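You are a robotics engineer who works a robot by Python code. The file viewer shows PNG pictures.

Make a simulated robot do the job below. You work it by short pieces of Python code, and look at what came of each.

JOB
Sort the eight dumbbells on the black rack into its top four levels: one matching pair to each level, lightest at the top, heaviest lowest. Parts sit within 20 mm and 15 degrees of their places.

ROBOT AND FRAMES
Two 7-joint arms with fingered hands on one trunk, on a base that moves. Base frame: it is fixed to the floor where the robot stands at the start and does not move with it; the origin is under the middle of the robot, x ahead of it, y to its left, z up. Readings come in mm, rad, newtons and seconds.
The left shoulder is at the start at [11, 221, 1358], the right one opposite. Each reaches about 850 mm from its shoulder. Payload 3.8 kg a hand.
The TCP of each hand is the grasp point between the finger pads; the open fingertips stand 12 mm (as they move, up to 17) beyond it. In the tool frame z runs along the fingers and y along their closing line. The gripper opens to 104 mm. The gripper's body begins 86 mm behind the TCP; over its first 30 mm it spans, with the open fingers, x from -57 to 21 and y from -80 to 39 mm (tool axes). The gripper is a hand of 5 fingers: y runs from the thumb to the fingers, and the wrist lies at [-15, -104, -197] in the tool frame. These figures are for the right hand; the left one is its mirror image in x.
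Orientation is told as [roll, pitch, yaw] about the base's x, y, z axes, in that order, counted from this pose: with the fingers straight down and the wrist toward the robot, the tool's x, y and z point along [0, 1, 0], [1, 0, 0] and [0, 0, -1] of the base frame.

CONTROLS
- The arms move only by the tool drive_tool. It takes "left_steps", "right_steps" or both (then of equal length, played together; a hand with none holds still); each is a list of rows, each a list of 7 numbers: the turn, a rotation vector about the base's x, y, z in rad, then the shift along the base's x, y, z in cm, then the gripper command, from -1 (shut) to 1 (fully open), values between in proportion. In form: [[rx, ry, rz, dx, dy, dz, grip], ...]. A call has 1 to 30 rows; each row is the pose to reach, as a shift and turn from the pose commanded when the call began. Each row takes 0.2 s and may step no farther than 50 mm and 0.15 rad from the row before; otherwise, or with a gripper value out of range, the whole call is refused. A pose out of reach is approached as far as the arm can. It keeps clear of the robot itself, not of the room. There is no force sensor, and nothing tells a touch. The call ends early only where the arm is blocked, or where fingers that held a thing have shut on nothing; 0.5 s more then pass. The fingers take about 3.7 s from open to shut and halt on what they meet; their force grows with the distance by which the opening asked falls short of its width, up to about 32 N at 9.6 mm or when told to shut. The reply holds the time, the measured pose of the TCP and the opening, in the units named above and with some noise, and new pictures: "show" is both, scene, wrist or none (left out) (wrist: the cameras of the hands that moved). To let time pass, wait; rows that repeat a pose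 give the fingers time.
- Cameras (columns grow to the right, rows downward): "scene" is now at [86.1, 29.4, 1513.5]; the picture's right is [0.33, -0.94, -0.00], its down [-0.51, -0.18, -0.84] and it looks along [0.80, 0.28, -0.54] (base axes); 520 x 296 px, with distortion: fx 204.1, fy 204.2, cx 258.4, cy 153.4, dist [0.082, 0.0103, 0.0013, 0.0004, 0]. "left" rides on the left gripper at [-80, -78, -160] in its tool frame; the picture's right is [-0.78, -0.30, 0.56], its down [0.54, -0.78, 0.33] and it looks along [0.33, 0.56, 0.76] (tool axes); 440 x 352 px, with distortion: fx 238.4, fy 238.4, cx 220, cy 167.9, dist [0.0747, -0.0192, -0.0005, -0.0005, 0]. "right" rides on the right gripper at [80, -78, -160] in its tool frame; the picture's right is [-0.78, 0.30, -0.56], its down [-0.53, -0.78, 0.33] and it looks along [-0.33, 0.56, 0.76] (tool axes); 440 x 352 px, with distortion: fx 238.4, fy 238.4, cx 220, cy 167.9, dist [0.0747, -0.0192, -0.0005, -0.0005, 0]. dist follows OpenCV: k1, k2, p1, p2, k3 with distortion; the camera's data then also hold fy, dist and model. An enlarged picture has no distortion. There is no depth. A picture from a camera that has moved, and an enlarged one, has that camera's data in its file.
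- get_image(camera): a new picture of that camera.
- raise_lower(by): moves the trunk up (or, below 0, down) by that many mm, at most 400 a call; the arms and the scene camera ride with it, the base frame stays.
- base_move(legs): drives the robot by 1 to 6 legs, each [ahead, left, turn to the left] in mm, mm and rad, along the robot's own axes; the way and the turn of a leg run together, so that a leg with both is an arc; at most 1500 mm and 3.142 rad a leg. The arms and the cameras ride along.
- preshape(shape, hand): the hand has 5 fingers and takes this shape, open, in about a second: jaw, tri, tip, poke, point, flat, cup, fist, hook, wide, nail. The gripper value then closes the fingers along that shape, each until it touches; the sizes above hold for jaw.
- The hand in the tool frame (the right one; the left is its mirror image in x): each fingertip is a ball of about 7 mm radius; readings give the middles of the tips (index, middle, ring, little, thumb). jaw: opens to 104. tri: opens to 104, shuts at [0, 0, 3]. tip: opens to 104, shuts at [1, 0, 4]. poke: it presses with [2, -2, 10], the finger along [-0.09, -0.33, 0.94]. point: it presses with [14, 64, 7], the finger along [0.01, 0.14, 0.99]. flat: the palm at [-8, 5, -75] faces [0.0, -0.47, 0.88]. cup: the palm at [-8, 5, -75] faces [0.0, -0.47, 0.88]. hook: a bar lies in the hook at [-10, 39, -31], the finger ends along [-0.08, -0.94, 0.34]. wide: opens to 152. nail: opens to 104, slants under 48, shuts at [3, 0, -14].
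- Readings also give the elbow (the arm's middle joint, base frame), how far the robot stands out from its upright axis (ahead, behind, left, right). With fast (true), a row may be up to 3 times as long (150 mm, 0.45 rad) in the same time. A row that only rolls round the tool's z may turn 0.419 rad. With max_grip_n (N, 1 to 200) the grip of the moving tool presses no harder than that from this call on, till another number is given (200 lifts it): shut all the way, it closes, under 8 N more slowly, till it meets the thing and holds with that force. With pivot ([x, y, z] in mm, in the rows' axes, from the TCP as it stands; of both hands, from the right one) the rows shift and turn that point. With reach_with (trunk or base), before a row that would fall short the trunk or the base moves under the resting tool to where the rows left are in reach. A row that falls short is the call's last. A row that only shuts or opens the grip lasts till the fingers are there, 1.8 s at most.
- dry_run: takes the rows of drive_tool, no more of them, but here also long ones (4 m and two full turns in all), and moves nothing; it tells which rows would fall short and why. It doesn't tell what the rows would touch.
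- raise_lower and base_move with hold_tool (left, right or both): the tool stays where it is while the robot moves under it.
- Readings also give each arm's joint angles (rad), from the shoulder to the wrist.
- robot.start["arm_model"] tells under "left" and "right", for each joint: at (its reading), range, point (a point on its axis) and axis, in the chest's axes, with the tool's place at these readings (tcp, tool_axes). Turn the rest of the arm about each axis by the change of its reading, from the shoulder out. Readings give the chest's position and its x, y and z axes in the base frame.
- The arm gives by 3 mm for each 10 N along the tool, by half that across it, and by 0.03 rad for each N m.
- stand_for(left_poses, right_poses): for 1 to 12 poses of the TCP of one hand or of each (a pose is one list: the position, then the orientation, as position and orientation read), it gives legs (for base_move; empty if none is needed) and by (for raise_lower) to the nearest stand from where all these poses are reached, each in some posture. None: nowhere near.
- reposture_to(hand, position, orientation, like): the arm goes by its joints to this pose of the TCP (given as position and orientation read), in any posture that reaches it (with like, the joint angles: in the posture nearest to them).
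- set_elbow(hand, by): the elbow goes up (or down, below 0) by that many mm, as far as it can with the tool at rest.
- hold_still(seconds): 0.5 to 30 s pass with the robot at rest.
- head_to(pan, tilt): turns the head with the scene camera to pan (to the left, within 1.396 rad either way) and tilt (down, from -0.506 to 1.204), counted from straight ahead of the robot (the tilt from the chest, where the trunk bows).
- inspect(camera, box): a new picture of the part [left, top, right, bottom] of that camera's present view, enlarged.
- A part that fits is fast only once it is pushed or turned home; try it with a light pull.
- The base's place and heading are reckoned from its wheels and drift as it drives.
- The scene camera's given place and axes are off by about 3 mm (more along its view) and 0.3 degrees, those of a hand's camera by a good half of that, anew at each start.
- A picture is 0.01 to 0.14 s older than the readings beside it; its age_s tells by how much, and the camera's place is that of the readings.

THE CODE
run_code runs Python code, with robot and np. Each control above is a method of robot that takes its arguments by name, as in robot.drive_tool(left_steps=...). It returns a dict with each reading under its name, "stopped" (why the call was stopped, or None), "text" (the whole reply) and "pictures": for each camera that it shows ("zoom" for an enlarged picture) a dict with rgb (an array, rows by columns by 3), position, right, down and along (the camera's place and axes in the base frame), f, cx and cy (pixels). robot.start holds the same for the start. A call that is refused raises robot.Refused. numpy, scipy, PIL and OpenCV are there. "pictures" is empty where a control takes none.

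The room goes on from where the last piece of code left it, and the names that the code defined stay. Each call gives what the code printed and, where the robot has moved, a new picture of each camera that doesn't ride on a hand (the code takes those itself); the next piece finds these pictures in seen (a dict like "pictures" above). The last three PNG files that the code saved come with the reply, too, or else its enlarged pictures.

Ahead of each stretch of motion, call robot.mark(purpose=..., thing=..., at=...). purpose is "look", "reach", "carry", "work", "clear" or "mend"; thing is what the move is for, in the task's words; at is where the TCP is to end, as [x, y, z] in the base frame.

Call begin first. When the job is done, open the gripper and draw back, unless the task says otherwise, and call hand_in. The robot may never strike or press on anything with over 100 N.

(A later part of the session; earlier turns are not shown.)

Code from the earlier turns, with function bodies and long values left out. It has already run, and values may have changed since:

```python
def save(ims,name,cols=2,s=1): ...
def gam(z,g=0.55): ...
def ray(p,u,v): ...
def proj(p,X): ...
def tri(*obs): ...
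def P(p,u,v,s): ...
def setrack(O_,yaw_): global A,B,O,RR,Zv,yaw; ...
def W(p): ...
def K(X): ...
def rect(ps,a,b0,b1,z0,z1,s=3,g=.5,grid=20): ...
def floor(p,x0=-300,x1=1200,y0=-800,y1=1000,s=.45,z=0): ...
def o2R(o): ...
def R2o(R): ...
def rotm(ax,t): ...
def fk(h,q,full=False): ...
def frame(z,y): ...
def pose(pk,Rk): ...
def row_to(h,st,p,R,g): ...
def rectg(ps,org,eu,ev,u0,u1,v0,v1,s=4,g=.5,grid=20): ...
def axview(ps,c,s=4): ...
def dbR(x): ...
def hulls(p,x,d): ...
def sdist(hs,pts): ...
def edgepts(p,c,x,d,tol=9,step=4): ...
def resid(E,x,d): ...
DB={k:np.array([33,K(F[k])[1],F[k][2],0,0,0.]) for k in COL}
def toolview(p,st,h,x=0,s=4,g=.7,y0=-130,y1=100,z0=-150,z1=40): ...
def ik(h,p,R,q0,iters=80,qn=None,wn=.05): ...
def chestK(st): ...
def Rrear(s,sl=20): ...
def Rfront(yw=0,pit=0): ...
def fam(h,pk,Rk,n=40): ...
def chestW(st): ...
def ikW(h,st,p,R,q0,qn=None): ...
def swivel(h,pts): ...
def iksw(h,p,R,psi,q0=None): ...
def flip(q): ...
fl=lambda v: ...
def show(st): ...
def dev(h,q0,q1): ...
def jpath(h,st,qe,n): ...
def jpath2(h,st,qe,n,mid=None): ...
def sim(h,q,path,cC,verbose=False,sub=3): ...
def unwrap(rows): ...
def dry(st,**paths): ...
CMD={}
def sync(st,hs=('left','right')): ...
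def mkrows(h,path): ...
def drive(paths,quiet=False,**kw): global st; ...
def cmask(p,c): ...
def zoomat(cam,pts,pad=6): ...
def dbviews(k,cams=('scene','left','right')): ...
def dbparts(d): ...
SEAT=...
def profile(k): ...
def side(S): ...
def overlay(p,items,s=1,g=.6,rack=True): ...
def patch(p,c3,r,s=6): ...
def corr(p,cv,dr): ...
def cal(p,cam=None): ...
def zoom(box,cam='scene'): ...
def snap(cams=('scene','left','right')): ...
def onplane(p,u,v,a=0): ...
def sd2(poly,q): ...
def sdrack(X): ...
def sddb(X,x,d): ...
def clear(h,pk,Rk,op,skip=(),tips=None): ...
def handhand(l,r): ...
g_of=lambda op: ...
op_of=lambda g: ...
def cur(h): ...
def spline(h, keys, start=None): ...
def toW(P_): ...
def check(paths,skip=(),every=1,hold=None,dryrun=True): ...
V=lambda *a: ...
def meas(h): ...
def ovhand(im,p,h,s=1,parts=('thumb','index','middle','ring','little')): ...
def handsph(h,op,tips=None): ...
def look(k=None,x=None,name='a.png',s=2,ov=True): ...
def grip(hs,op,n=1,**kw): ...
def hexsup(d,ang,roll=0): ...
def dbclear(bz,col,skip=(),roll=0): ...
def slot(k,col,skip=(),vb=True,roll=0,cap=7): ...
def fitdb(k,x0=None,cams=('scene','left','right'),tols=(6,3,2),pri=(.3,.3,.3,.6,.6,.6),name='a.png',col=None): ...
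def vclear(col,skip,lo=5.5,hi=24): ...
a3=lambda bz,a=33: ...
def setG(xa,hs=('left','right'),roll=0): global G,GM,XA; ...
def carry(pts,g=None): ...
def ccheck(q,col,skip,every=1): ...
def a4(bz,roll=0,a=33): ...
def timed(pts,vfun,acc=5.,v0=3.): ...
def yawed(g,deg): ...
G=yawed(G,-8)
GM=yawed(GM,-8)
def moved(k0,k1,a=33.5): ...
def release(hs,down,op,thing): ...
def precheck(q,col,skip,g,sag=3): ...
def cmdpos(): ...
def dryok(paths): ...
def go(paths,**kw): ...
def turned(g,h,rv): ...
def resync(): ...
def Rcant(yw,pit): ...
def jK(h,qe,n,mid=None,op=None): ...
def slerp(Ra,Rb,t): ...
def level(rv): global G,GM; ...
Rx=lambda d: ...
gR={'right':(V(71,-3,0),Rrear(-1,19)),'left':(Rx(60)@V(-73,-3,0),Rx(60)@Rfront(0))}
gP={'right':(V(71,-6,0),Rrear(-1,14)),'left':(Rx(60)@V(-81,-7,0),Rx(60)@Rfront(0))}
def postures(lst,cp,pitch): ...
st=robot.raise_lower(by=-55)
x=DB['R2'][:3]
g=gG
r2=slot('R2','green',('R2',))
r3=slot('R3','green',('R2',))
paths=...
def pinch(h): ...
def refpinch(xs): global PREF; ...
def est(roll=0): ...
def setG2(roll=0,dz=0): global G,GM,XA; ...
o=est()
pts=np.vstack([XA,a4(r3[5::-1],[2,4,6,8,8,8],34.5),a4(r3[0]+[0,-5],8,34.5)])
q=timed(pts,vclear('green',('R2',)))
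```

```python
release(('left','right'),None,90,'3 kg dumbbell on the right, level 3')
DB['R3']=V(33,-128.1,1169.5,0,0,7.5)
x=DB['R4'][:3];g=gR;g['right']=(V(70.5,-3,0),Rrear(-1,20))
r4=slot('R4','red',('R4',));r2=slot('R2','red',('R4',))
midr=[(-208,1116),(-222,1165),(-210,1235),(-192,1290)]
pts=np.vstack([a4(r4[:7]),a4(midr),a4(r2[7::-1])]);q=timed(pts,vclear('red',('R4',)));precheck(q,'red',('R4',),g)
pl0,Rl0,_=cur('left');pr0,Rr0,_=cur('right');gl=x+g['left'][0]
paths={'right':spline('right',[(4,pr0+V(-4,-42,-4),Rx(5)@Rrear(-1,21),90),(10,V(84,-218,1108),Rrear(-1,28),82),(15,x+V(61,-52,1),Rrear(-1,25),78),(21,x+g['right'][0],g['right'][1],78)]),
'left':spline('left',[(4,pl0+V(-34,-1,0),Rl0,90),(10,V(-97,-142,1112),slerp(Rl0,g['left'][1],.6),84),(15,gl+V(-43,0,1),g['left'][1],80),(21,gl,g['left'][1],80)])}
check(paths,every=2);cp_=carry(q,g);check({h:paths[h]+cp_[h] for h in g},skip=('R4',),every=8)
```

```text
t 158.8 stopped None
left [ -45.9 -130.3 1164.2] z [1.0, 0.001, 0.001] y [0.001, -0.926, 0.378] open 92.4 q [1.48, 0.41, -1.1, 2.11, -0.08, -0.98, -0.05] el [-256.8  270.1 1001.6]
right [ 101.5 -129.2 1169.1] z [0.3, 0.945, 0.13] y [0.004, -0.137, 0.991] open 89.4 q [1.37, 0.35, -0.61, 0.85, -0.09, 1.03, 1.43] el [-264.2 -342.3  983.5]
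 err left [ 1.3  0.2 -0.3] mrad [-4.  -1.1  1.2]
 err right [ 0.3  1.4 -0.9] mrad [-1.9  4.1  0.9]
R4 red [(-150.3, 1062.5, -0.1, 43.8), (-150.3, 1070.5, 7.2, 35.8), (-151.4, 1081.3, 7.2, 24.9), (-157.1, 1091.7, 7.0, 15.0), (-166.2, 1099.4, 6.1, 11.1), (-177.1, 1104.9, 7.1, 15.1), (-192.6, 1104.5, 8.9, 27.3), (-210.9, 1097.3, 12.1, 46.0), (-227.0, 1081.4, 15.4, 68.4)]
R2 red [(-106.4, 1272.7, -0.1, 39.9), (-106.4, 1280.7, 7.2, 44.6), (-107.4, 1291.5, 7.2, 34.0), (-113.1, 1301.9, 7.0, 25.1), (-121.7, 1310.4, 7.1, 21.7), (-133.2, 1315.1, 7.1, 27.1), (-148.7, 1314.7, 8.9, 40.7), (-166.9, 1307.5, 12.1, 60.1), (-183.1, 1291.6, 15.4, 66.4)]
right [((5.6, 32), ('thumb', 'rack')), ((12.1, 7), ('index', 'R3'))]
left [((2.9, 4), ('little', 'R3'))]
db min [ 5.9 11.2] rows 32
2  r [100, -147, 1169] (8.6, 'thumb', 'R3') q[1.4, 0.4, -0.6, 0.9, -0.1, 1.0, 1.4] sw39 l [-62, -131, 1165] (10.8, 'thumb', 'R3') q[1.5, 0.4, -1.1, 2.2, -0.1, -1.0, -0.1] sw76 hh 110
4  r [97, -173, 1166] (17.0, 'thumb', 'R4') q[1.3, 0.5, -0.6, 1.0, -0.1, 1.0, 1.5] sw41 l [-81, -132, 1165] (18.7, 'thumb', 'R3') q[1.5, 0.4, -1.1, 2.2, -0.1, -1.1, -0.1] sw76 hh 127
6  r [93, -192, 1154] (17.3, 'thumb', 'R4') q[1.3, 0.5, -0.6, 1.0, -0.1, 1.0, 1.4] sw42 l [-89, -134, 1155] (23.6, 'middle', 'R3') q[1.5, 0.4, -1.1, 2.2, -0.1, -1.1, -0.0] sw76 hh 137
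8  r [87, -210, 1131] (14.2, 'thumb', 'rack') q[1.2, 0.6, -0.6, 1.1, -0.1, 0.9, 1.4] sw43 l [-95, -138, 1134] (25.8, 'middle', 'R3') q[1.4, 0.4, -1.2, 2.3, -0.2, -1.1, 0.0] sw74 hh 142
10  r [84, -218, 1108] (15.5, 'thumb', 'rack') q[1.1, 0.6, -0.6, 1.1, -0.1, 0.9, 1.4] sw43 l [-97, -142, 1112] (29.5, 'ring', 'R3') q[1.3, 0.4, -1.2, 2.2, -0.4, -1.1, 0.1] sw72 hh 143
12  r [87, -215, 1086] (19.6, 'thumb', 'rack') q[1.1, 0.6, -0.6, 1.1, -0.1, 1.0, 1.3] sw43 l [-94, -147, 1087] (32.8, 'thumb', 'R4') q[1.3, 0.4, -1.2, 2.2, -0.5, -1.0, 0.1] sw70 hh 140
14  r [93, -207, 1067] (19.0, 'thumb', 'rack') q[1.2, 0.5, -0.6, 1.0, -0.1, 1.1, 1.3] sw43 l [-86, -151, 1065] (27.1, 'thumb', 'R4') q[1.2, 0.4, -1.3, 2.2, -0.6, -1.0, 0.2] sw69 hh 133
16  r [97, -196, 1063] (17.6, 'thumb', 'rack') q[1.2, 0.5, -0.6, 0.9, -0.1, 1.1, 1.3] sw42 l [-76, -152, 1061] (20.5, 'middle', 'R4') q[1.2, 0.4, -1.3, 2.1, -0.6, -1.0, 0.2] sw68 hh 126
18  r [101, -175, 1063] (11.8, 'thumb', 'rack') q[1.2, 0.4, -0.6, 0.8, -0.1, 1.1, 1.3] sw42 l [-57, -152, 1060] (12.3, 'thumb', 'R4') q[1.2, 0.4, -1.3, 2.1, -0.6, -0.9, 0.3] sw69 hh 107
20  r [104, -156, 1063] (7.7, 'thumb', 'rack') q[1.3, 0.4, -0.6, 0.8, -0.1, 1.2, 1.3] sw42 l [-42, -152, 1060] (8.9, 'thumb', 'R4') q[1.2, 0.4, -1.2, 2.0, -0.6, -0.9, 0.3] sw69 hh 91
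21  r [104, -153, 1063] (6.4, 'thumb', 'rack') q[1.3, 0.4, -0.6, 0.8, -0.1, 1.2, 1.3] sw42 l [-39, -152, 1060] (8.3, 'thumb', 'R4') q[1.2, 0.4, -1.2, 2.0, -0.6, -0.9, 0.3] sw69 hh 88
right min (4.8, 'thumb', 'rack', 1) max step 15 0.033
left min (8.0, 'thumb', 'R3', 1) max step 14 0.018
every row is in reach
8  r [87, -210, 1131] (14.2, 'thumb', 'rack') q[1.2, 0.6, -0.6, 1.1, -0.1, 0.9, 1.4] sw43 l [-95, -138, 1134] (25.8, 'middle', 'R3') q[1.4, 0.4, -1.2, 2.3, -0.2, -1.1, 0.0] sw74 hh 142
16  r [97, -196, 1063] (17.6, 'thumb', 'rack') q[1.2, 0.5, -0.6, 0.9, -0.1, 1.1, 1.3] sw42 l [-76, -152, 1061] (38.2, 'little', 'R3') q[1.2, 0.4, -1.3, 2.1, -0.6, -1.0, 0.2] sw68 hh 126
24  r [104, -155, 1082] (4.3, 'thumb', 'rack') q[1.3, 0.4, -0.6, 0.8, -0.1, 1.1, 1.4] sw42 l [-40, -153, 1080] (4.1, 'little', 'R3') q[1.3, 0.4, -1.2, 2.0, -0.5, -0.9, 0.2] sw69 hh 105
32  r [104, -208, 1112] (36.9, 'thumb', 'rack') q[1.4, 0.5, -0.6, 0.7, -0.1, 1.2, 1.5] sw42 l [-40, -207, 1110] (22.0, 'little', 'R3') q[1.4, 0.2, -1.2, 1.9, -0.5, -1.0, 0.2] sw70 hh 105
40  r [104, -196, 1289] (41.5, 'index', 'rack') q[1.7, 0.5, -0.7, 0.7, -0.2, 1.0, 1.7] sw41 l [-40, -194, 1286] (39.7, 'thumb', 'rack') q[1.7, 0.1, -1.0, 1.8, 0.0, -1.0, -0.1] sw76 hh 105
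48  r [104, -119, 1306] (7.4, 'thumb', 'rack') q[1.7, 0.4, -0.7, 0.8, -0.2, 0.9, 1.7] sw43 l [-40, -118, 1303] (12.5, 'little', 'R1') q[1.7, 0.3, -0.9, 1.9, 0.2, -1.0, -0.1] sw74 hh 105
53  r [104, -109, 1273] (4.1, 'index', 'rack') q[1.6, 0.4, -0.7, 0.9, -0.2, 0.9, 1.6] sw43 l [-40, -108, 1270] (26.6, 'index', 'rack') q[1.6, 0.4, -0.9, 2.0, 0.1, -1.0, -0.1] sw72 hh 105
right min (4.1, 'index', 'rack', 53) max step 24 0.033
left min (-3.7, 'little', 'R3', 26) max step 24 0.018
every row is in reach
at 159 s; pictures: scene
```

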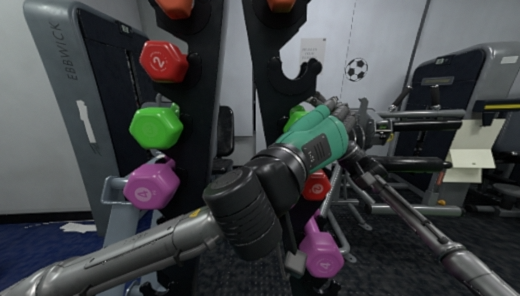

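```python
robot.mark(purpose='reach',thing='2 kg dumbbell on the right, level 4',at=fl(W(x+g['right'][0])))
go(paths);print([clear(h,*meas(h),tips=st[h+'_fingertips']) for h in('left','right')])
look('R4');xg=fitdb('R3',name='b.png',tols=(3,1.5))
grip(('left','right'),0)
assert all(36<st[h+'_opening']<58 for h in CMD)
refpinch({'left':x,'right':x});setG(x-V(-1,0,3))
pts=np.vstack([XA,a4(r4[1:7],[0,3,8,10,8,4],34),a4(midr,0,34),a4(r2[7],0,34),a4(r2[6]+[-4,0],0,34)]);q=timed(pts,vclear('red',('R4',)));ccheck(q,'red',('R4',),1)
```

```text
t 163.4 stopped None
left [ -38.7 -151.9 1059.8] z [1.0, -0.0, 0.002] y [-0.001, -0.866, 0.499] open 79.0 q [1.23, 0.37, -1.23, 2.03, -0.59, -0.88, 0.27] el [-281.   259.9  929.1]
right [ 103.9 -151.9 1063.5] z [0.346, 0.938, 0.0] y [0.001, -0.0, 1.0] open 79.5 q [1.27, 0.4, -0.65, 0.78, -0.15, 1.16, 1.34] el [-280.3 -359.   956.2]
 err right [-0.6  1.4  1. ] mrad [ 0.5  0.7 -4.7]
 err left [ 0.3  0.  -0.1] mrad [ 0.6 -1.9 -0.1]
[(9.4, 'thumb', 'R4'), (4.9, 'thumb', 'rack')]
fit R3 [  33.4 -126.9 1168.1   -0.3    0.4    1.6] delta [ 0.4  1.2 -1.4 -0.3  0.4 -5.9]
t 165.4 stopped None
left [ -38.  -151.1 1059.5] z [1.0, -0.0, 0.002] y [-0.001, -0.866, 0.499] open 44.3 q [1.23, 0.37, -1.23, 2.03, -0.59, -0.88, 0.27] el [-282.8  260.8  931.4]
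right [ 103.9 -151.8 1063.1] z [0.346, 0.938, 0.001] y [0.001, -0.001, 1.0] open 45.1 q [1.27, 0.4, -0.65, 0.78, -0.15, 1.16, 1.34] el [-280.3 -359.   956.2]
 err left [ 1.1  0.8 -0.4] mrad [ 0.6 -1.9 -0.1]
 err right [-0.6  1.5  0.6] mrad [ 1.1  1.4 -4.7]
left [[-6.3, 33.2, 4.0], [10.9, 32.9, 3.9], [26.4, 26.2, -0.1], [42.0, 27.1, -12.1], [-0.4, -32.1, 3.1]]
right [[5.9, 32.4, 4.0], [-10.9, 32.1, 3.9], [-27.5, 26.2, -0.4], [-42.2, 38.5, -11.1], [-1.0, -33.1, 3.0]]
1 [  34.4 -150.3 1064.3    0. ] [ 1.7 42. ] [(15.4, 'little', 'R3'), (4.4, 'thumb', 'rack')]
2 [  34.  -150.3 1070.1    0. ] [ 7.1 36.2] [(10.5, 'little', 'R3'), (4.1, 'thumb', 'rack')]
3 [  34.  -150.8 1077.7    1.6] [ 7.3 28.2] [(6.4, 'little', 'R3'), (4.0, 'thumb', 'rack')]
4 [  34.  -152.5 1084.7    4.5] [ 7.1 20.7] [(5.6, 'little', 'R3'), (3.9, 'thumb', 'rack')]
5 [  34.  -156.2 1090.6    7.6] [ 6.9 15. ] [(7.4, 'little', 'R3'), (3.8, 'thumb', 'rack')]
6 [  34.  -161.3 1095.8    9.4] [ 6.7 12. ] [(9.7, 'little', 'R3'), (4.4, 'thumb', 'rack')]
7 [  34.  -166.8 1099.8   10. ] [ 6.  12.4] [(12.2, 'little', 'R3'), (6.7, 'thumb', 'rack')]
8 [  34.  -172.2 1103.4    9.1] [ 6.  13.9] [(14.1, 'little', 'R3'), (8.4, 'thumb', 'rack')]
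9 [  34.  -178.8 1104.9    7.6] [ 6.9 17.6] [(18.0, 'little', 'R3'), (12.5, 'thumb', 'rack')]
10 [  34.  -186.3 1104.6    5.7] [ 7.7 23.2] [(23.6, 'little', 'R3'), (16.0, 'thumb', 'rack')]
11 [  34.  -195.2 1104.9    3.3] [10.1 29.4] [(27.0, 'thumb', 'rack'), (20.9, 'thumb', 'rack')]
12 [  34.  -205.4 1112.5    0.4] [21.5 32.9] [(26.9, 'thumb', 'rack'), (27.9, 'thumb', 'rack')]
13 [  34.  -214.1 1128.2    0. ] [29.  31.8] [(31.3, 'thumb', 'rack'), (37.1, 'index', 'R3')]
14 [  34.  -220.5 1149.9    0. ] [33.1 26.8] [(30.3, 'thumb', 'R3'), (42.9, 'index', 'rack')]
15 [  34.  -221.7 1173.5    0. ] [29.7 25.7] [(20.0, 'thumb', 'R3'), (51.1, 'thumb', 'R3')]
16 [  34.  -218.6 1197.     0. ] [32.1 30.4] [(19.1, 'thumb', 'R3'), (44.4, 'thumb', 'R3')]
17 [  34.  -213.5 1220.1    0. ] [41.6 36. ] [(23.3, 'thumb', 'R3'), (44.7, 'thumb', 'rack')]
18 [  34.  -208.2 1243.2    0. ] [44.6 42.9] [(30.5, 'thumb', 'R3'), (48.6, 'thumb', 'R3')]
19 [  34.  -202.3 1266.1    0. ] [33.  53.2] [(34.1, 'thumb', 'rack'), (48.9, 'index', 'rack')]
20 [  34.  -193.5 1287.6    0. ] [24.  66.5] [(26.4, 'thumb', 'rack'), (45.9, 'thumb', 'rack')]
21 [  34.  -179.4 1300.4    0. ] [16. 74.] [(24.3, 'thumb', 'rack'), (34.5, 'thumb', 'rack')]
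22 [  34.  -166.7 1307.7    0. ] [12.1 59.8] [(24.3, 'thumb', 'rack'), (28.1, 'thumb', 'rack')]
23 [  34.  -157.6 1312.4    0. ] [10.8 49.5] [(24.7, 'thumb', 'rack'), (24.3, 'thumb', 'rack')]
24 [  34.  -152.7 1314.7    0. ] [10.3 44.2] [(25.9, 'thumb', 'rack'), (22.6, 'thumb', 'rack')]
6  l [-40, -163, 1096] (10.2, 'little', 'R3') q[1.4, 0.3, -1.2, 2.0, -0.3, -0.9, 0.0] sw75 r [104, -165, 1098] (6.2, 'thumb', 'rack') q[1.3, 0.4, -0.6, 0.8, -0.1, 1.1, 1.3] sw37 hh 105
12  l [-40, -207, 1113] (28.0, 'thumb', 'rack') q[1.4, 0.2, -1.2, 1.9, -0.5, -1.0, 0.2] sw71 r [104, -208, 1115] (28.9, 'thumb', 'rack') q[1.4, 0.5, -0.6, 0.7, -0.1, 1.2, 1.5] sw42 hh 105
18  l [-40, -210, 1244] (31.4, 'thumb', 'R3') q[1.6, 0.1, -1.1, 1.8, -0.1, -1.0, -0.0] sw75 r [104, -211, 1246] (49.9, 'thumb', 'R3') q[1.6, 0.5, -0.7, 0.7, -0.2, 1.1, 1.7] sw41 hh 105
24  l [-40, -154, 1315] (26.9, 'thumb', 'rack') q[1.8, 0.2, -0.9, 1.8, 0.1, -1.0, -0.1] sw76 r [104, -156, 1318] (23.7, 'thumb', 'rack') q[1.7, 0.4, -0.7, 0.7, -0.2, 0.9, 1.7] sw42 hh 105
left min (6.1, 'little', 'R3', 4) max step 24 0.053
right min (5.5, 'thumb', 'rack', 5) max step 24 0.053
every row is in reach
at 165 s; pictures: scene, a.png, b.png
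```

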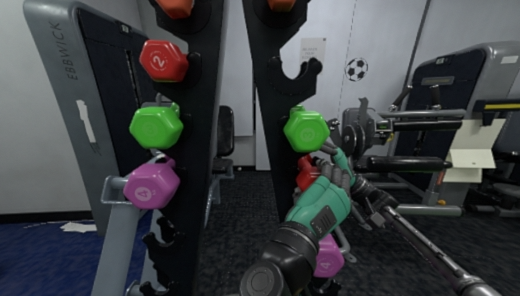

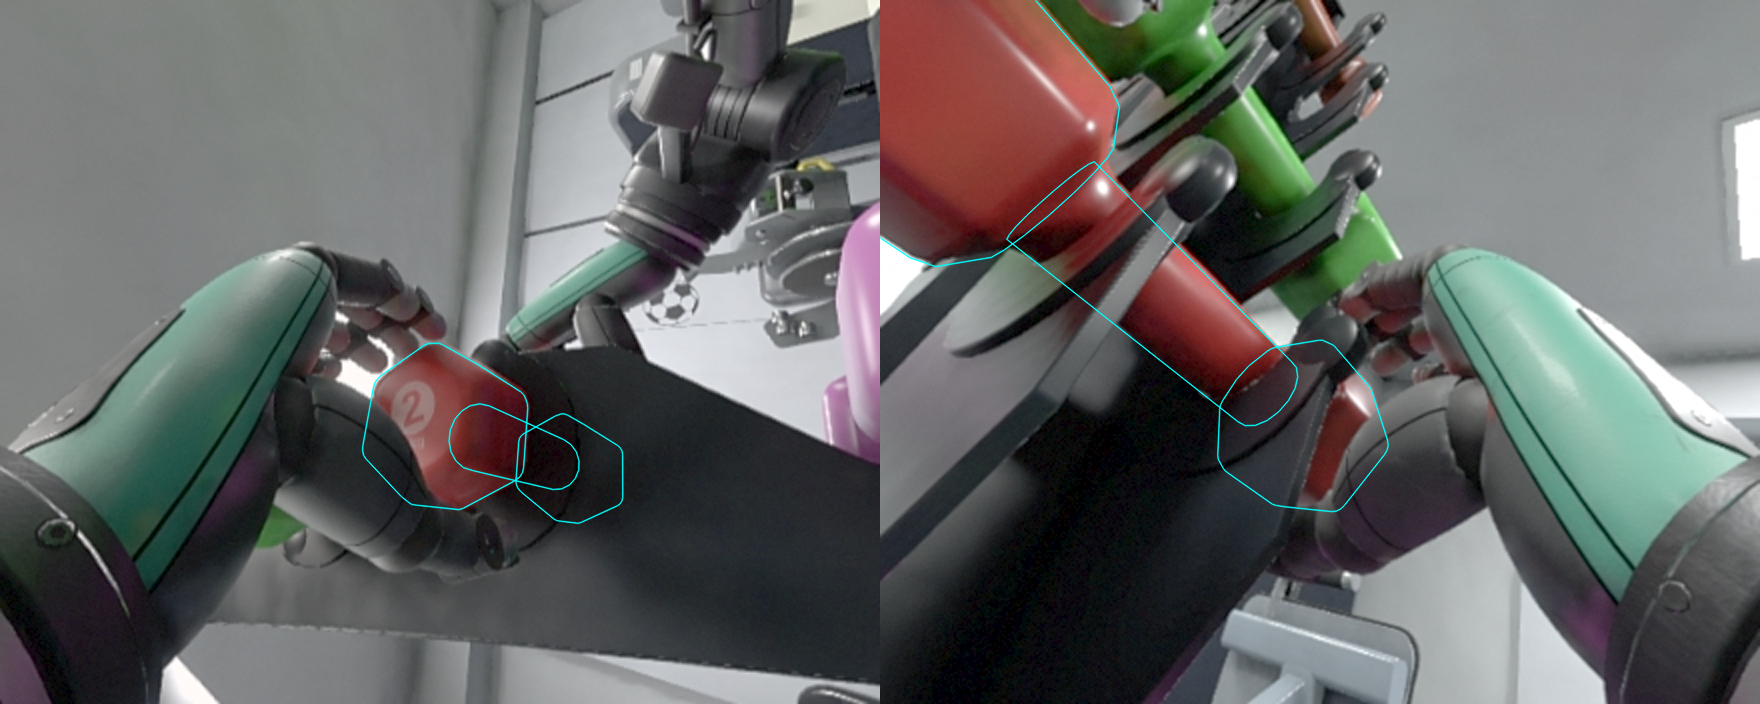

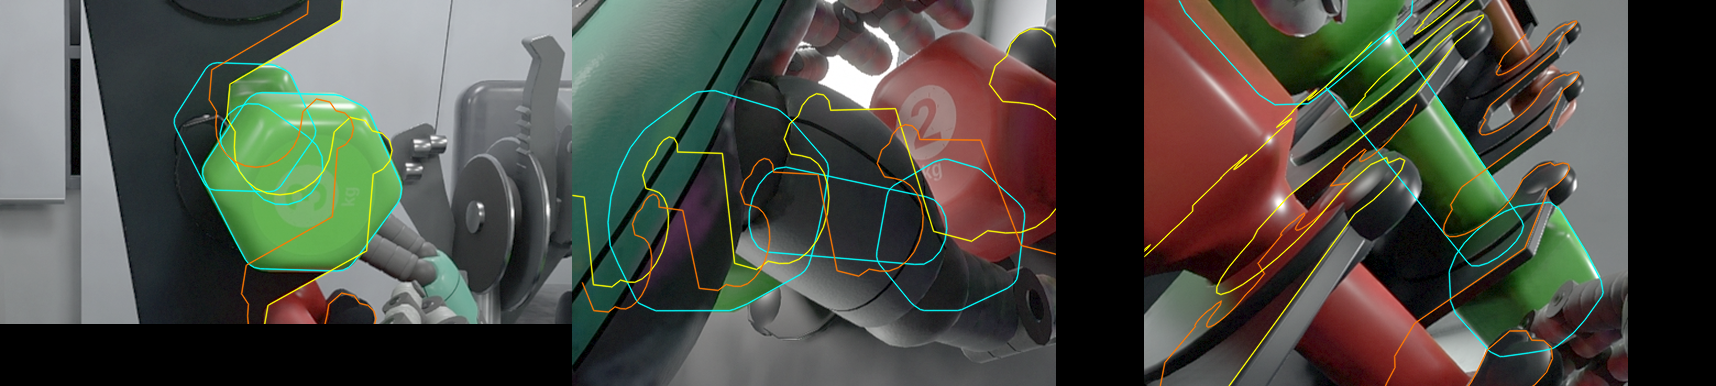

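```python
DB['R3']=V(33.3,-127.4,1169,0,0,1.6)
pm=carry(q,GM);print([min(clear(h,*w,skip=('R4',),tips=st[h+'_fingertips']) for w in pm[h]) for h in pm])
robot.mark(purpose='carry',thing='2 kg dumbbell to the right cradle of level 2',at=fl(W(V(33,*r2[0])+G['right'][0])))
go(carry(q));print(st['left_fingertips'],st['right_fingertips'],q[-1]);o=est()
x1=fitdb('R4',np.r_[np.mean(list(o.values()),0),0,0,0],tols=(3,1.5),pri=(1,1,1,1.5,1.5,1))
```

```text
[(4.9, 'little', 'R3'), (3.8, 'thumb', 'rack')]
t 170.6 stopped None
left [ -35.8 -154.8 1314. ] z [1.0, 0.005, -0.005] y [0.007, -0.867, 0.498] open 42.8 q [1.76, 0.18, -0.93, 1.83, 0.14, -1.03, -0.12] el [-234.2  207.3 1083.4]
right [ 106.3 -154.5 1316.3] z [0.34, 0.94, -0.006] y [0.005, 0.004, 1.0] open 41.5 q [1.75, 0.4, -0.73, 0.71, -0.23, 0.95, 1.72] el [-252.  -356.5 1084.7]
 err left [ 4.2 -0.7 -1.1] mrad [2.6 5.  4.9]
 err right [ 2.8  1.1 -1.4] mrad [-4.1  5.4  2.3]
[[-6.8, 31.4, 3.8], [10.3, 31.5, 3.7], [27.2, 25.1, 0.7], [43.9, 26.8, -12.0], [0.2, -33.1, 2.8]] [[6.8, 28.9, 3.9], [-11.1, 29.6, 3.6], [-28.4, 23.4, -0.1], [-42.7, 36.2, -11.7], [0.9, -36.2, 2.5]] [  34.  -152.7 1314.7    0. ]
est {'left': array([  35.8, -153. , 1316.4]), 'right': array([  35.1, -153. , 1312.7])}
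fit R4 [  34.8 -153.  1315.2    0.6    0.2   -0.6] delta [-0.7  0.   0.7  0.6  0.2 -0.6]
at 171 s; pictures: scene, a.png
```

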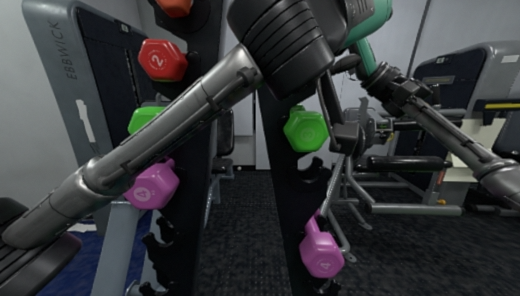

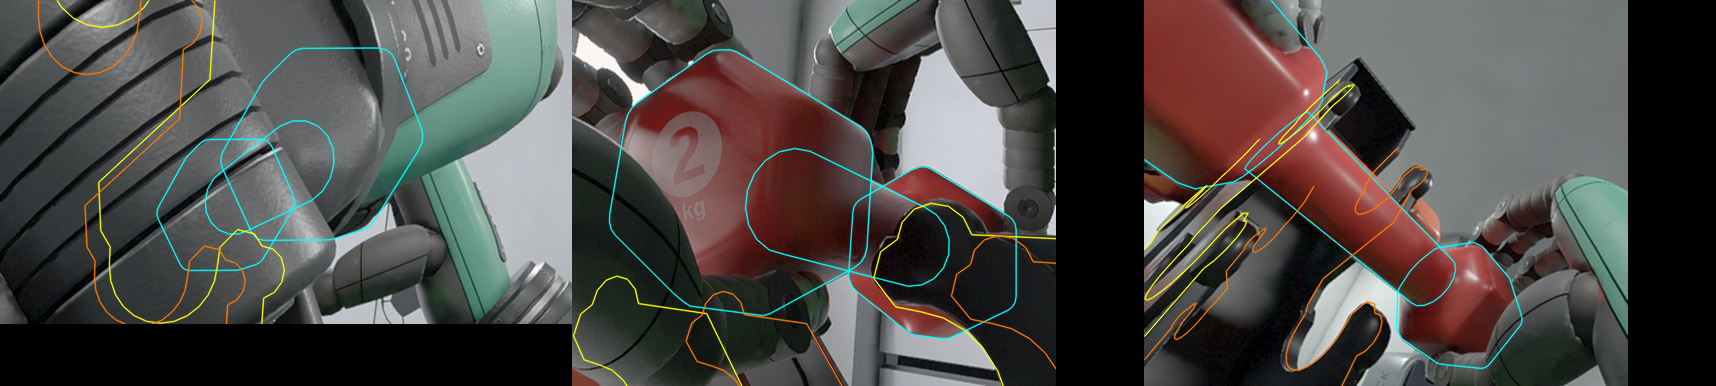

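```python
zd=zoomat('scene',[[0,-110,1035],[0,-205,1135]],2);save([overlay(zd,[],2.5,.45)],'b.png',cols=1)
setG2(dz=1)
pts=np.vstack([XA,a4(r2[5::-1],0,34.5),a4(r2[0]+[0,-4.5],0,34.5)]);q=timed(pts,vclear('red',('R4',)));ccheck(q,'red',('R4',),3)
go(carry(q));print(st['left_fingertips'],st['right_fingertips']);o=est()
moved('R4','R2',33.5);xx=fitdb('R2',tols=(3,1.5),pri=(1,1,1,1.5,1.5,.6))
assert all(abs(v[2]-DB['R2'][2])<2.5 for v in o.values())
release(('left','right'),None,78,'2 kg dumbbell on the right, level 2')
```

```text
est {'left': array([  35.8, -153. , 1316.4]), 'right': array([  35.1, -153. , 1312.7])}
1 [  35.1 -148.1 1315.5    0. ] [ 9.5 39.8] [(24.4, 'thumb', 'rack'), (22.8, 'thumb', 'rack')]
4 [  34.5 -126.  1312.9    0. ] [ 6.9 22.9] [(25.2, 'little', 'R1'), (12.2, 'thumb', 'rack')]
7 [  34.5 -110.4 1298.2    0. ] [ 6.9 28. ] [(19.3, 'little', 'R1'), (6.0, 'thumb', 'rack')]
10 [  34.5 -106.4 1277.7    0. ] [ 4.9 46.7] [(21.8, 'index', 'rack'), (6.4, 'thumb', 'rack')]
12 [  34.5 -106.4 1268.2    0. ] [-4.6 37.2] [(21.8, 'index', 'rack'), (6.4, 'thumb', 'rack')]
6  l [-41, -116, 1302] (20.1, 'little', 'R1') q[1.7, 0.3, -0.9, 2.0, 0.2, -1.0, -0.1] sw74 r [103, -117, 1308] (5.7, 'thumb', 'rack') q[1.7, 0.4, -0.7, 0.8, -0.2, 0.9, 1.7] sw43 hh 106
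12  l [-41, -108, 1266] (26.2, 'index', 'rack') q[1.6, 0.4, -0.9, 2.0, 0.1, -1.0, -0.1] sw72 r [103, -109, 1272] (4.6, 'thumb', 'rack') q[1.6, 0.4, -0.7, 0.9, -0.2, 0.8, 1.6] sw43 hh 106
left min (19.4, 'little', 'R1', 7) max step 8 0.0
right min (4.5, 'thumb', 'rack', 7) max step 8 0.0
every row is in reach
t 173.5 stopped None
left [ -38.6 -107.3 1269.5] z [1.0, -0.001, 0.005] y [-0.003, -0.865, 0.502] open 42.3 q [1.6, 0.35, -0.91, 2.02, 0.1, -0.99, -0.11] el [-245.5  259.5 1039.7]
right [ 104.3 -109.  1274.2] z [0.342, 0.94, 0.001] y [0.002, -0.002, 1.0] open 41.5 q [1.61, 0.38, -0.7, 0.87, -0.22, 0.85, 1.62] el [-253.3 -350.5 1048.2]
 err left [2.4 0.3 3.6] mrad [-2.4 -4.5 -0.6]
 err right [1.8 0.1 2. ] mrad [2.  2.  0.3]
[[-5.4, 31.8, 4.8], [10.8, 32.8, 4.6], [28.3, 23.3, 0.2], [43.9, 26.8, -12.0], [1.2, -33.5, 2.6]] [[7.3, 30.0, 3.8], [-10.7, 30.7, 3.2], [-27.2, 24.4, -0.3], [-42.7, 36.2, -11.7], [0.9, -34.7, 3.1]]
est {'left': array([  33.5, -105.2, 1272.9]), 'right': array([  33. , -107.2, 1271.9])}
fit R2 [  33.5 -106.8 1273.    -0.3   -0.1   -0.4] delta [ 0.  -0.4  0.4 -0.3 -0.1 -0.4]
t 175.3 stopped None
left [ -40.7 -108.8 1267.4] z [1.0, 0.0, 0.003] y [-0.001, -0.866, 0.499] open 78.8 q [1.6, 0.35, -0.91, 2.03, 0.11, -0.99, -0.11] el [-246.1  259.6 1039. ]
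right [ 102.5 -108.8 1271.1] z [0.344, 0.939, -0.002] y [0.003, 0.001, 1.0] open 77.6 q [1.61, 0.38, -0.7, 0.87, -0.22, 0.85, 1.62] el [-252.7 -352.3 1046.5]
 err left [ 0.3 -1.2  1.5] mrad [ 0.6 -2.8  0.4]
 err right [-0.   0.3 -1.1] mrad [-0.8  2.7 -1.7]
at 175 s; pictures: scene, b.png, a.png
```

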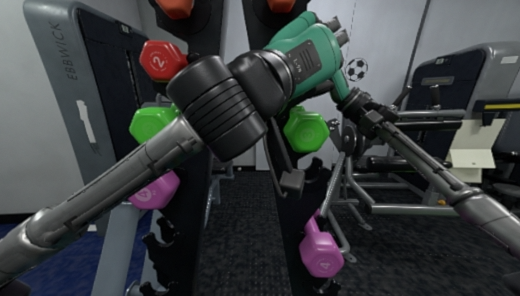

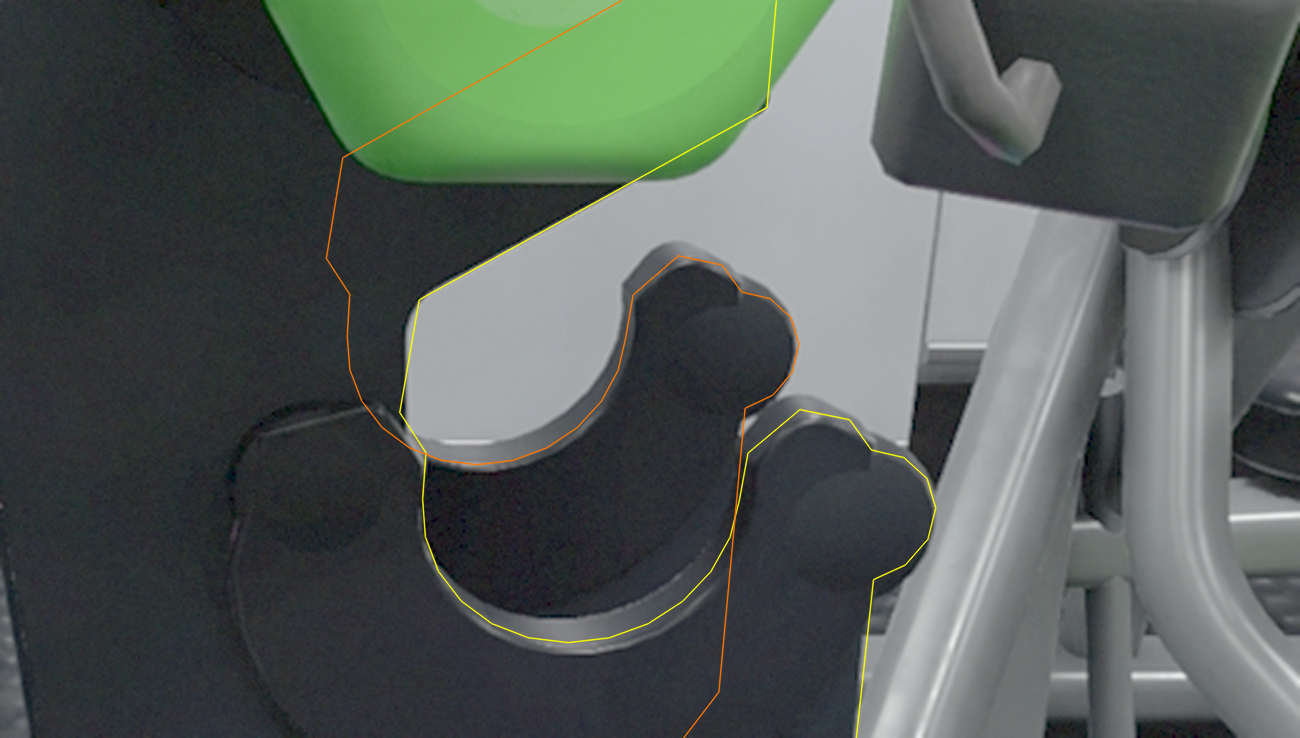

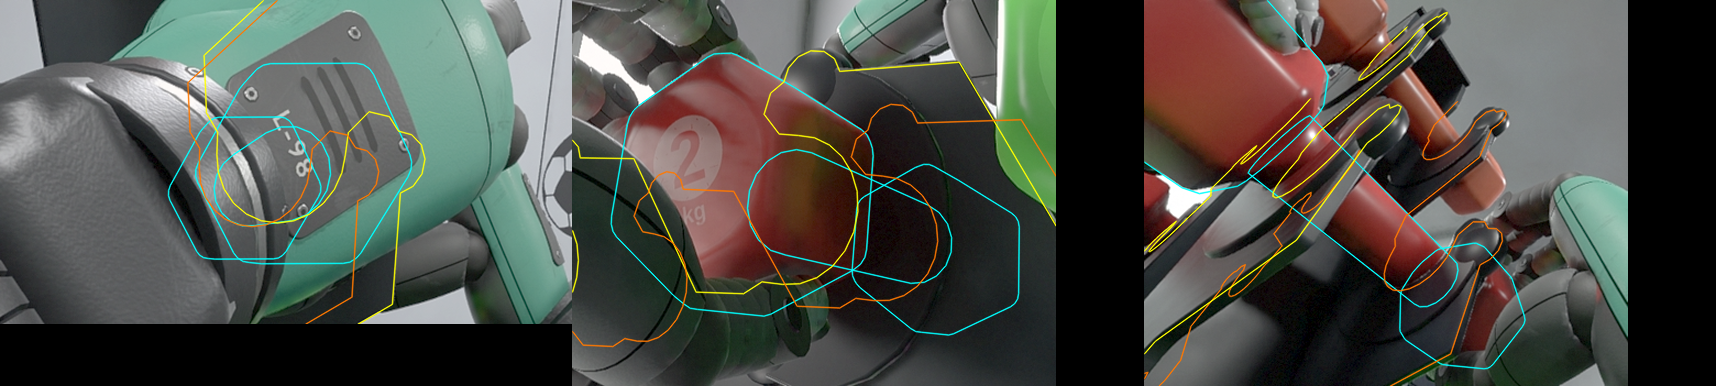

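```python
DB['R2']=V(33.4,-106.6,1272.8,0,0,0);DB['R3']=V(33.3,-127.6,1169.4,0,0,.8)
b,z=SEAT['R4'];cen=V(b-33,z+22)
def ridge(ro,ths,cap=7):
    out=[]
    for th,r_ in zip(ths,np.ones(len(ths))*ro):
        rs=np.arange(24,50,.1);q_=cen+rs[:,None]*V(-np.cos(np.radians(th)),np.sin(np.radians(th)))
        cr,cn=dbclear(q_,'purple',('R5',),np.radians(r_));m=np.minimum(np.minimum(cr,cn),cap);i=m.argmax();out.append([*q_[i],m[i]])
    return np.array(out)
ths=np.arange(175,70,-5);print(ths)
for ro in(-25,-15,0,10,15,20,25,30): print(ro,ridge(ro,ths)[:,2])
```

```text
[175 170 165 160 155 150 145 140 135 130 125 120 115 110 105 100  95  90  85  80  75]
-25 [5.3 5.5 5.6 6.1 7.  6.8 6.  5.5 5.2 4.8 4.4 4.  3.7 3.7 3.9 4.3 4.9 6.  7.  7.  7. ]
-15 [5.3 5.5 5.6 6.1 7.  6.8 6.  5.5 5.2 4.8 4.  3.3 2.8 2.5 2.7 3.1 4.2 5.6 7.  7.  7. ]
0 [5.3 5.5 5.6 6.1 7.  6.8 6.  5.3 4.1 3.2 2.3 1.8 1.7 2.  2.9 4.  5.5 7.  7.  7.  7. ]
10 [5.3 5.5 5.6 6.1 7.  6.8 5.3 4.  3.3 2.7 2.4 2.3 2.7 3.3 4.2 5.2 6.  7.  7.  7.  7. ]
15 [5.3 5.5 5.6 6.1 7.  6.3 4.9 4.  3.4 3.1 3.  3.  3.3 3.8 4.5 5.2 6.  7.  7.  7.  7. ]
20 [5.3 5.5 5.6 6.1 7.  6.3 4.9 4.3 3.9 3.7 3.6 3.5 3.7 4.  4.6 5.2 6.  7.  7.  7.  7. ]
25 [5.3 5.5 5.6 6.1 7.  6.4 5.5 4.9 4.6 4.3 4.1 3.9 3.9 4.1 4.6 5.2 6.  7.  7.  7.  7. ]
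30 [5.3 5.5 5.6 6.1 7.  6.8 6.  5.5 5.2 4.8 4.4 4.1 3.9 4.  4.4 4.9 5.7 6.7 7.  7.  7. ]
at 175 s; pictures: none, as the robot has not moved
```

```python
x=DB['R5'][:3];g=gP;g['right']=(V(73,-3,0),Rrear(-1,14))
r5=slot('R5','purple',('R5',),vb=False);r4=slot('R4','purple',('R5',),vb=False)
rolls=[20,22,23,23,22,18,8];rd=ridge(np.array(rolls),np.array([85,100,110,120,130,143,160]));print(rd)
ins=np.vstack([a4(rd[:,:2],rolls,35),a4(r4[1],1,35),a4(r4[0]+[0,-6],0,35)])
midp=[(-226,962),(-236,1020),(-236,1068),(-221,1100)]
pts=np.vstack([a4(r5[:6]),a4(midp,[0,0,3,11]),ins]);q=timed(pts,vclear('purple',('R5',)));precheck(q,'purple',('R5',),g)
pl0,Rl0,_=cur('left');pr0,Rr0,_=cur('right')
paths={'right':spline('right',[(4,pr0+V(-5,-48,2),Rrear(-1,22),80),(10,V(72,-228,1228),Rrear(-1,30),90),(24,V(62,-268,982),Rrear(-1,32),103.8)]),
'left':spline('left',[(4,pl0+V(-36,-1,2),Rl0,82),(10,V(-102,-120,1225),Rl0,90),(24,V(-108,-178,977),g['left'][1],103.8)])}
check(paths,every=3)
```

```text
[[-186.5 1106.     7. ]
 [-177.1 1105.     5.1]
 [-171.5 1102.2    3.8]
 [-166.5 1098.9    3.6]
 [-162.  1095.1    3.9]
 [-156.3 1090.1    4.5]
 [-150.5 1081.6    6.1]]
right [((7.1, 29), ('index', 'R3')), ((11.5, 27), ('thumb', 'rack')), ((14.8, 34), ('index', 'rack'))]
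left []
db min [3.6 3.6] rows 34
3  r [99, -143, 1274] (16.4, 'thumb', 'rack') q[1.6, 0.4, -0.7, 0.9, -0.2, 0.9, 1.6] sw43 l [-68, -108, 1268] (14.7, 'middle', 'R2') q[1.6, 0.3, -0.9, 2.1, 0.1, -1.1, -0.1] sw73 hh 121
6  r [90, -184, 1267] (30.1, 'thumb', 'R3') q[1.5, 0.6, -0.7, 1.0, -0.2, 0.8, 1.6] sw43 l [-88, -111, 1261] (28.5, 'middle', 'R2') q[1.6, 0.3, -0.9, 2.2, 0.1, -1.1, -0.1] sw74 hh 144
9  r [75, -221, 1238] (36.8, 'thumb', 'rack') q[1.4, 0.7, -0.6, 1.2, -0.2, 0.7, 1.6] sw43 l [-100, -117, 1235] (39.0, 'middle', 'R2') q[1.5, 0.3, -1.0, 2.2, -0.0, -1.2, -0.1] sw75 hh 152
12  r [69, -238, 1199] (56.1, 'thumb', 'rack') q[1.2, 0.7, -0.5, 1.3, -0.1, 0.8, 1.5] sw43 l [-104, -127, 1197] (33.0, 'thumb', 'R3') q[1.5, 0.3, -1.0, 2.3, -0.1, -1.2, -0.0] sw73 hh 153
15  r [66, -250, 1135] (42.4, 'thumb', 'rack') q[1.1, 0.7, -0.5, 1.3, -0.1, 0.9, 1.4] sw43 l [-106, -142, 1133] (38.4, 'middle', 'R3') q[1.3, 0.3, -1.2, 2.3, -0.4, -1.1, 0.1] sw71 hh 148
18  r [64, -260, 1064] (57.5, 'thumb', 'rack') q[1.0, 0.7, -0.4, 1.2, -0.1, 1.0, 1.3] sw43 l [-107, -159, 1060] (64.3, 'ring', 'R3') q[1.2, 0.3, -1.3, 2.2, -0.6, -1.1, 0.2] sw68 hh 141
21  r [62, -266, 1006] (49.3, 'thumb', 'rack') q[0.9, 0.6, -0.4, 1.1, -0.1, 1.1, 1.2] sw42 l [-108, -172, 1001] (55.4, 'thumb', 'R5') q[1.1, 0.3, -1.4, 2.1, -0.8, -1.0, 0.3] sw66 hh 135
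24  r [62, -268, 982] (38.1, 'thumb', 'rack') q[0.9, 0.6, -0.4, 1.0, -0.1, 1.1, 1.2] sw42 l [-108, -178, 977] (41.2, 'thumb', 'R5') q[1.0, 0.3, -1.4, 2.1, -0.9, -1.0, 0.4] sw65 hh 132
right min (6.6, 'thumb', 'rack', 1) max step 24 0.03
left min (8.5, 'index', 'R2', 1) max step 25 0.0
every row is in reach
at 175 s; pictures: scene
```

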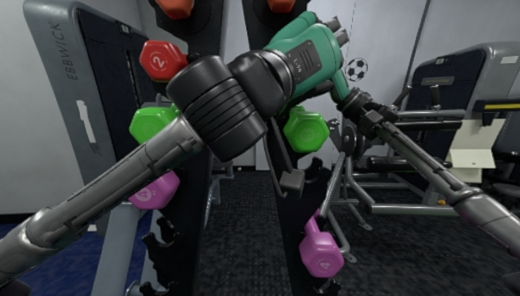

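```python
robot.mark(purpose='reach',thing='4 kg dumbbell on the right, level 5',at=fl(W(x+g['right'][0])))
go(paths)
xr=fitdb('R2',name=None,tols=(3,1.5));xg=fitdb('R3',name='b.png',tols=(3,1.5))
st=robot.raise_lower(by=-80);show(st);resync()
xg=fitdb('R3',name='c.png',tols=(3,1.5));xp=fitdb('R5',tols=(4,2))
paths={'right':spline('right',[(5,x+V(66,-50,1),Rrear(-1,18),103.8),(10,x+g['right'][0],g['right'][1],103.8)]),
'left':spline('left',[(5,x+g['left'][0]+V(-32,0,0),g['left'][1],103.8),(10,x+g['left'][0],g['left'][1],103.8)])}
check(paths,every=5);cp_=carry(q,g);check({h:paths[h]+cp_[h] for h in g},skip=('R5',),every=5)
```

```text
t 180.5 stopped None
left [-108.2 -177.1  977. ] z [1.0, -0.003, 0.003] y [-0.004, -0.867, 0.498] open 100.8 q [1.08, 0.32, -1.44, 2.06, -0.9, -1.02, 0.38] el [-308.7  245.4  888.9]
right [  61.2 -266.6  981.1] z [0.526, 0.851, -0.0] y [0.006, -0.003, 1.0] open 103.1 q [0.9, 0.63, -0.45, 1.04, -0.09, 1.14, 1.21] el [-358. -422.  903.]
 err right [-0.8  1.4 -0.9] mrad [3.2 6.  4.7]
 err left [-0.2  0.9  0. ] mrad [ 2.6 -2.8 -2.6]
fit R2 [  34.9 -106.5 1272.4    0.     0.1   -0.2] delta [ 1.5  0.1 -0.4  0.   0.1 -0.2]
fit R3 [  31.9 -126.7 1167.8   -0.4    0.9    0.2] delta [-1.4  0.9 -1.6 -0.4  0.9 -0.6]
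t 182.0 stopped None
left [-109.3 -177.8  898.5] z [1.0, -0.003, 0.0] y [-0.003, -0.867, 0.499] open 100.7 q [0.6, 0.1, -1.06, 2.18, -0.95, -0.65, -0.18] el [-413.1  186.5  696.7]
right [  61.  -267.7  903.3] z [0.529, 0.848, -0.002] y [0.007, -0.002, 1.0] open 103.1 q [0.89, 0.74, -0.39, 1.3, -0.02, 1.03, 1.2] el [-360.4 -450.4  797. ]
left cmd-meas [ 1.5 -0.3 -1.3]
right cmd-meas [ 1.2  0.2 -1.1]
fit R3 [  33.3 -126.3 1169.3    0.5   -0.3   -0.4] delta [-0.   1.3 -0.1  0.5 -0.3 -1.2]
fit R5 [  33.9 -176.1  899.8    0.3   -0.5   -0.8] delta [ 0.6 -0.2 -0.6  0.4 -0.4 -1. ]
5  r [99, -226, 901] (22.3, 'thumb', 'rack') q[1.3, 0.5, -0.6, 0.8, -0.1, 1.4, 1.3] sw41 l [-80, -179, 894] (17.3, 'middle', 'R5') q[0.6, 0.1, -1.0, 2.1, -0.9, -0.6, -0.1] sw33 hh 136
10  r [106, -179, 900] (5.5, 'thumb', 'R5') q[1.4, 0.4, -0.6, 0.6, -0.2, 1.4, 1.3] sw40 l [-48, -179, 894] (6.0, 'thumb', 'R5') q[0.7, 0.1, -1.0, 2.0, -0.9, -0.6, -0.1] sw34 hh 104
right min (5.5, 'thumb', 'R5', 10) max step 15 0.067
left min (6.0, 'thumb', 'R5', 10) max step 8 0.001
every row is in reach
5  r [99, -226, 901] (22.3, 'thumb', 'rack') q[1.3, 0.5, -0.6, 0.8, -0.1, 1.4, 1.3] sw41 l [-80, -179, 894] (66.3, 'thumb', 'rack') q[0.6, 0.1, -1.0, 2.1, -0.9, -0.6, -0.1] sw33 hh 136
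10  r [106, -179, 900] (13.4, 'thumb', 'rack') q[1.4, 0.4, -0.6, 0.6, -0.2, 1.4, 1.3] sw40 l [-48, -179, 894] (34.3, 'thumb', 'rack') q[0.7, 0.1, -1.0, 2.0, -0.9, -0.6, -0.1] sw34 hh 104
15  r [106, -184, 929] (12.5, 'thumb', 'rack') q[1.4, 0.4, -0.6, 0.7, -0.2, 1.4, 1.4] sw41 l [-48, -184, 923] (35.1, 'index', 'rack') q[0.8, 0.1, -1.0, 2.0, -0.8, -0.6, -0.2] sw37 hh 120
20  r [106, -221, 952] (35.9, 'thumb', 'rack') q[1.4, 0.5, -0.6, 0.7, -0.2, 1.4, 1.5] sw40 l [-48, -221, 946] (41.7, 'thumb', 'rack') q[0.8, -0.1, -1.0, 1.9, -0.8, -0.7, -0.2] sw37 hh 120
25  r [106, -239, 1058] (39.9, 'index', 'rack') q[1.5, 0.6, -0.6, 0.8, -0.1, 1.3, 1.6] sw38 l [-48, -239, 1052] (48.6, 'thumb', 'rack') q[1.1, -0.2, -0.9, 1.9, -0.5, -0.9, -0.5] sw44 hh 120
30  r [108, -192, 1105] (24.4, 'thumb', 'rack') q[1.4, 0.4, -0.5, 1.0, 0.0, 1.1, 1.5] sw32 l [-46, -190, 1099] (26.1, 'little', 'R3') q[1.3, -0.1, -0.8, 2.0, -0.0, -1.2, -0.8] sw53 hh 120
35  r [108, -166, 1095] (14.4, 'thumb', 'rack') q[1.4, 0.3, -0.5, 1.0, 0.0, 1.0, 1.4] sw30 l [-46, -164, 1089] (10.8, 'little', 'R3') q[1.3, -0.1, -0.8, 2.1, 0.0, -1.2, -0.9] sw53 hh 120
40  r [108, -153, 1078] (14.1, 'thumb', 'rack') q[1.5, 0.5, -0.6, 1.0, -0.1, 1.0, 1.5] sw39 l [-46, -153, 1072] (14.0, 'little', 'R3') q[1.1, -0.1, -0.8, 2.2, -0.2, -1.0, -0.7] sw42 hh 120
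44  r [108, -153, 1058] (8.9, 'index', 'rack') q[1.5, 0.5, -0.6, 1.0, -0.2, 1.1, 1.6] sw42 l [-46, -154, 1052] (32.0, 'index', 'rack') q[1.0, -0.1, -0.8, 2.2, -0.3, -0.9, -0.6] sw38 hh 120
right min (8.9, 'index', 'rack', 44) max step 24 0.089
left min (6.9, 'little', 'R3', 37) max step 24 0.089
every row is in reach
at 182 s; pictures: scene, b.png, c.png, a.png
```

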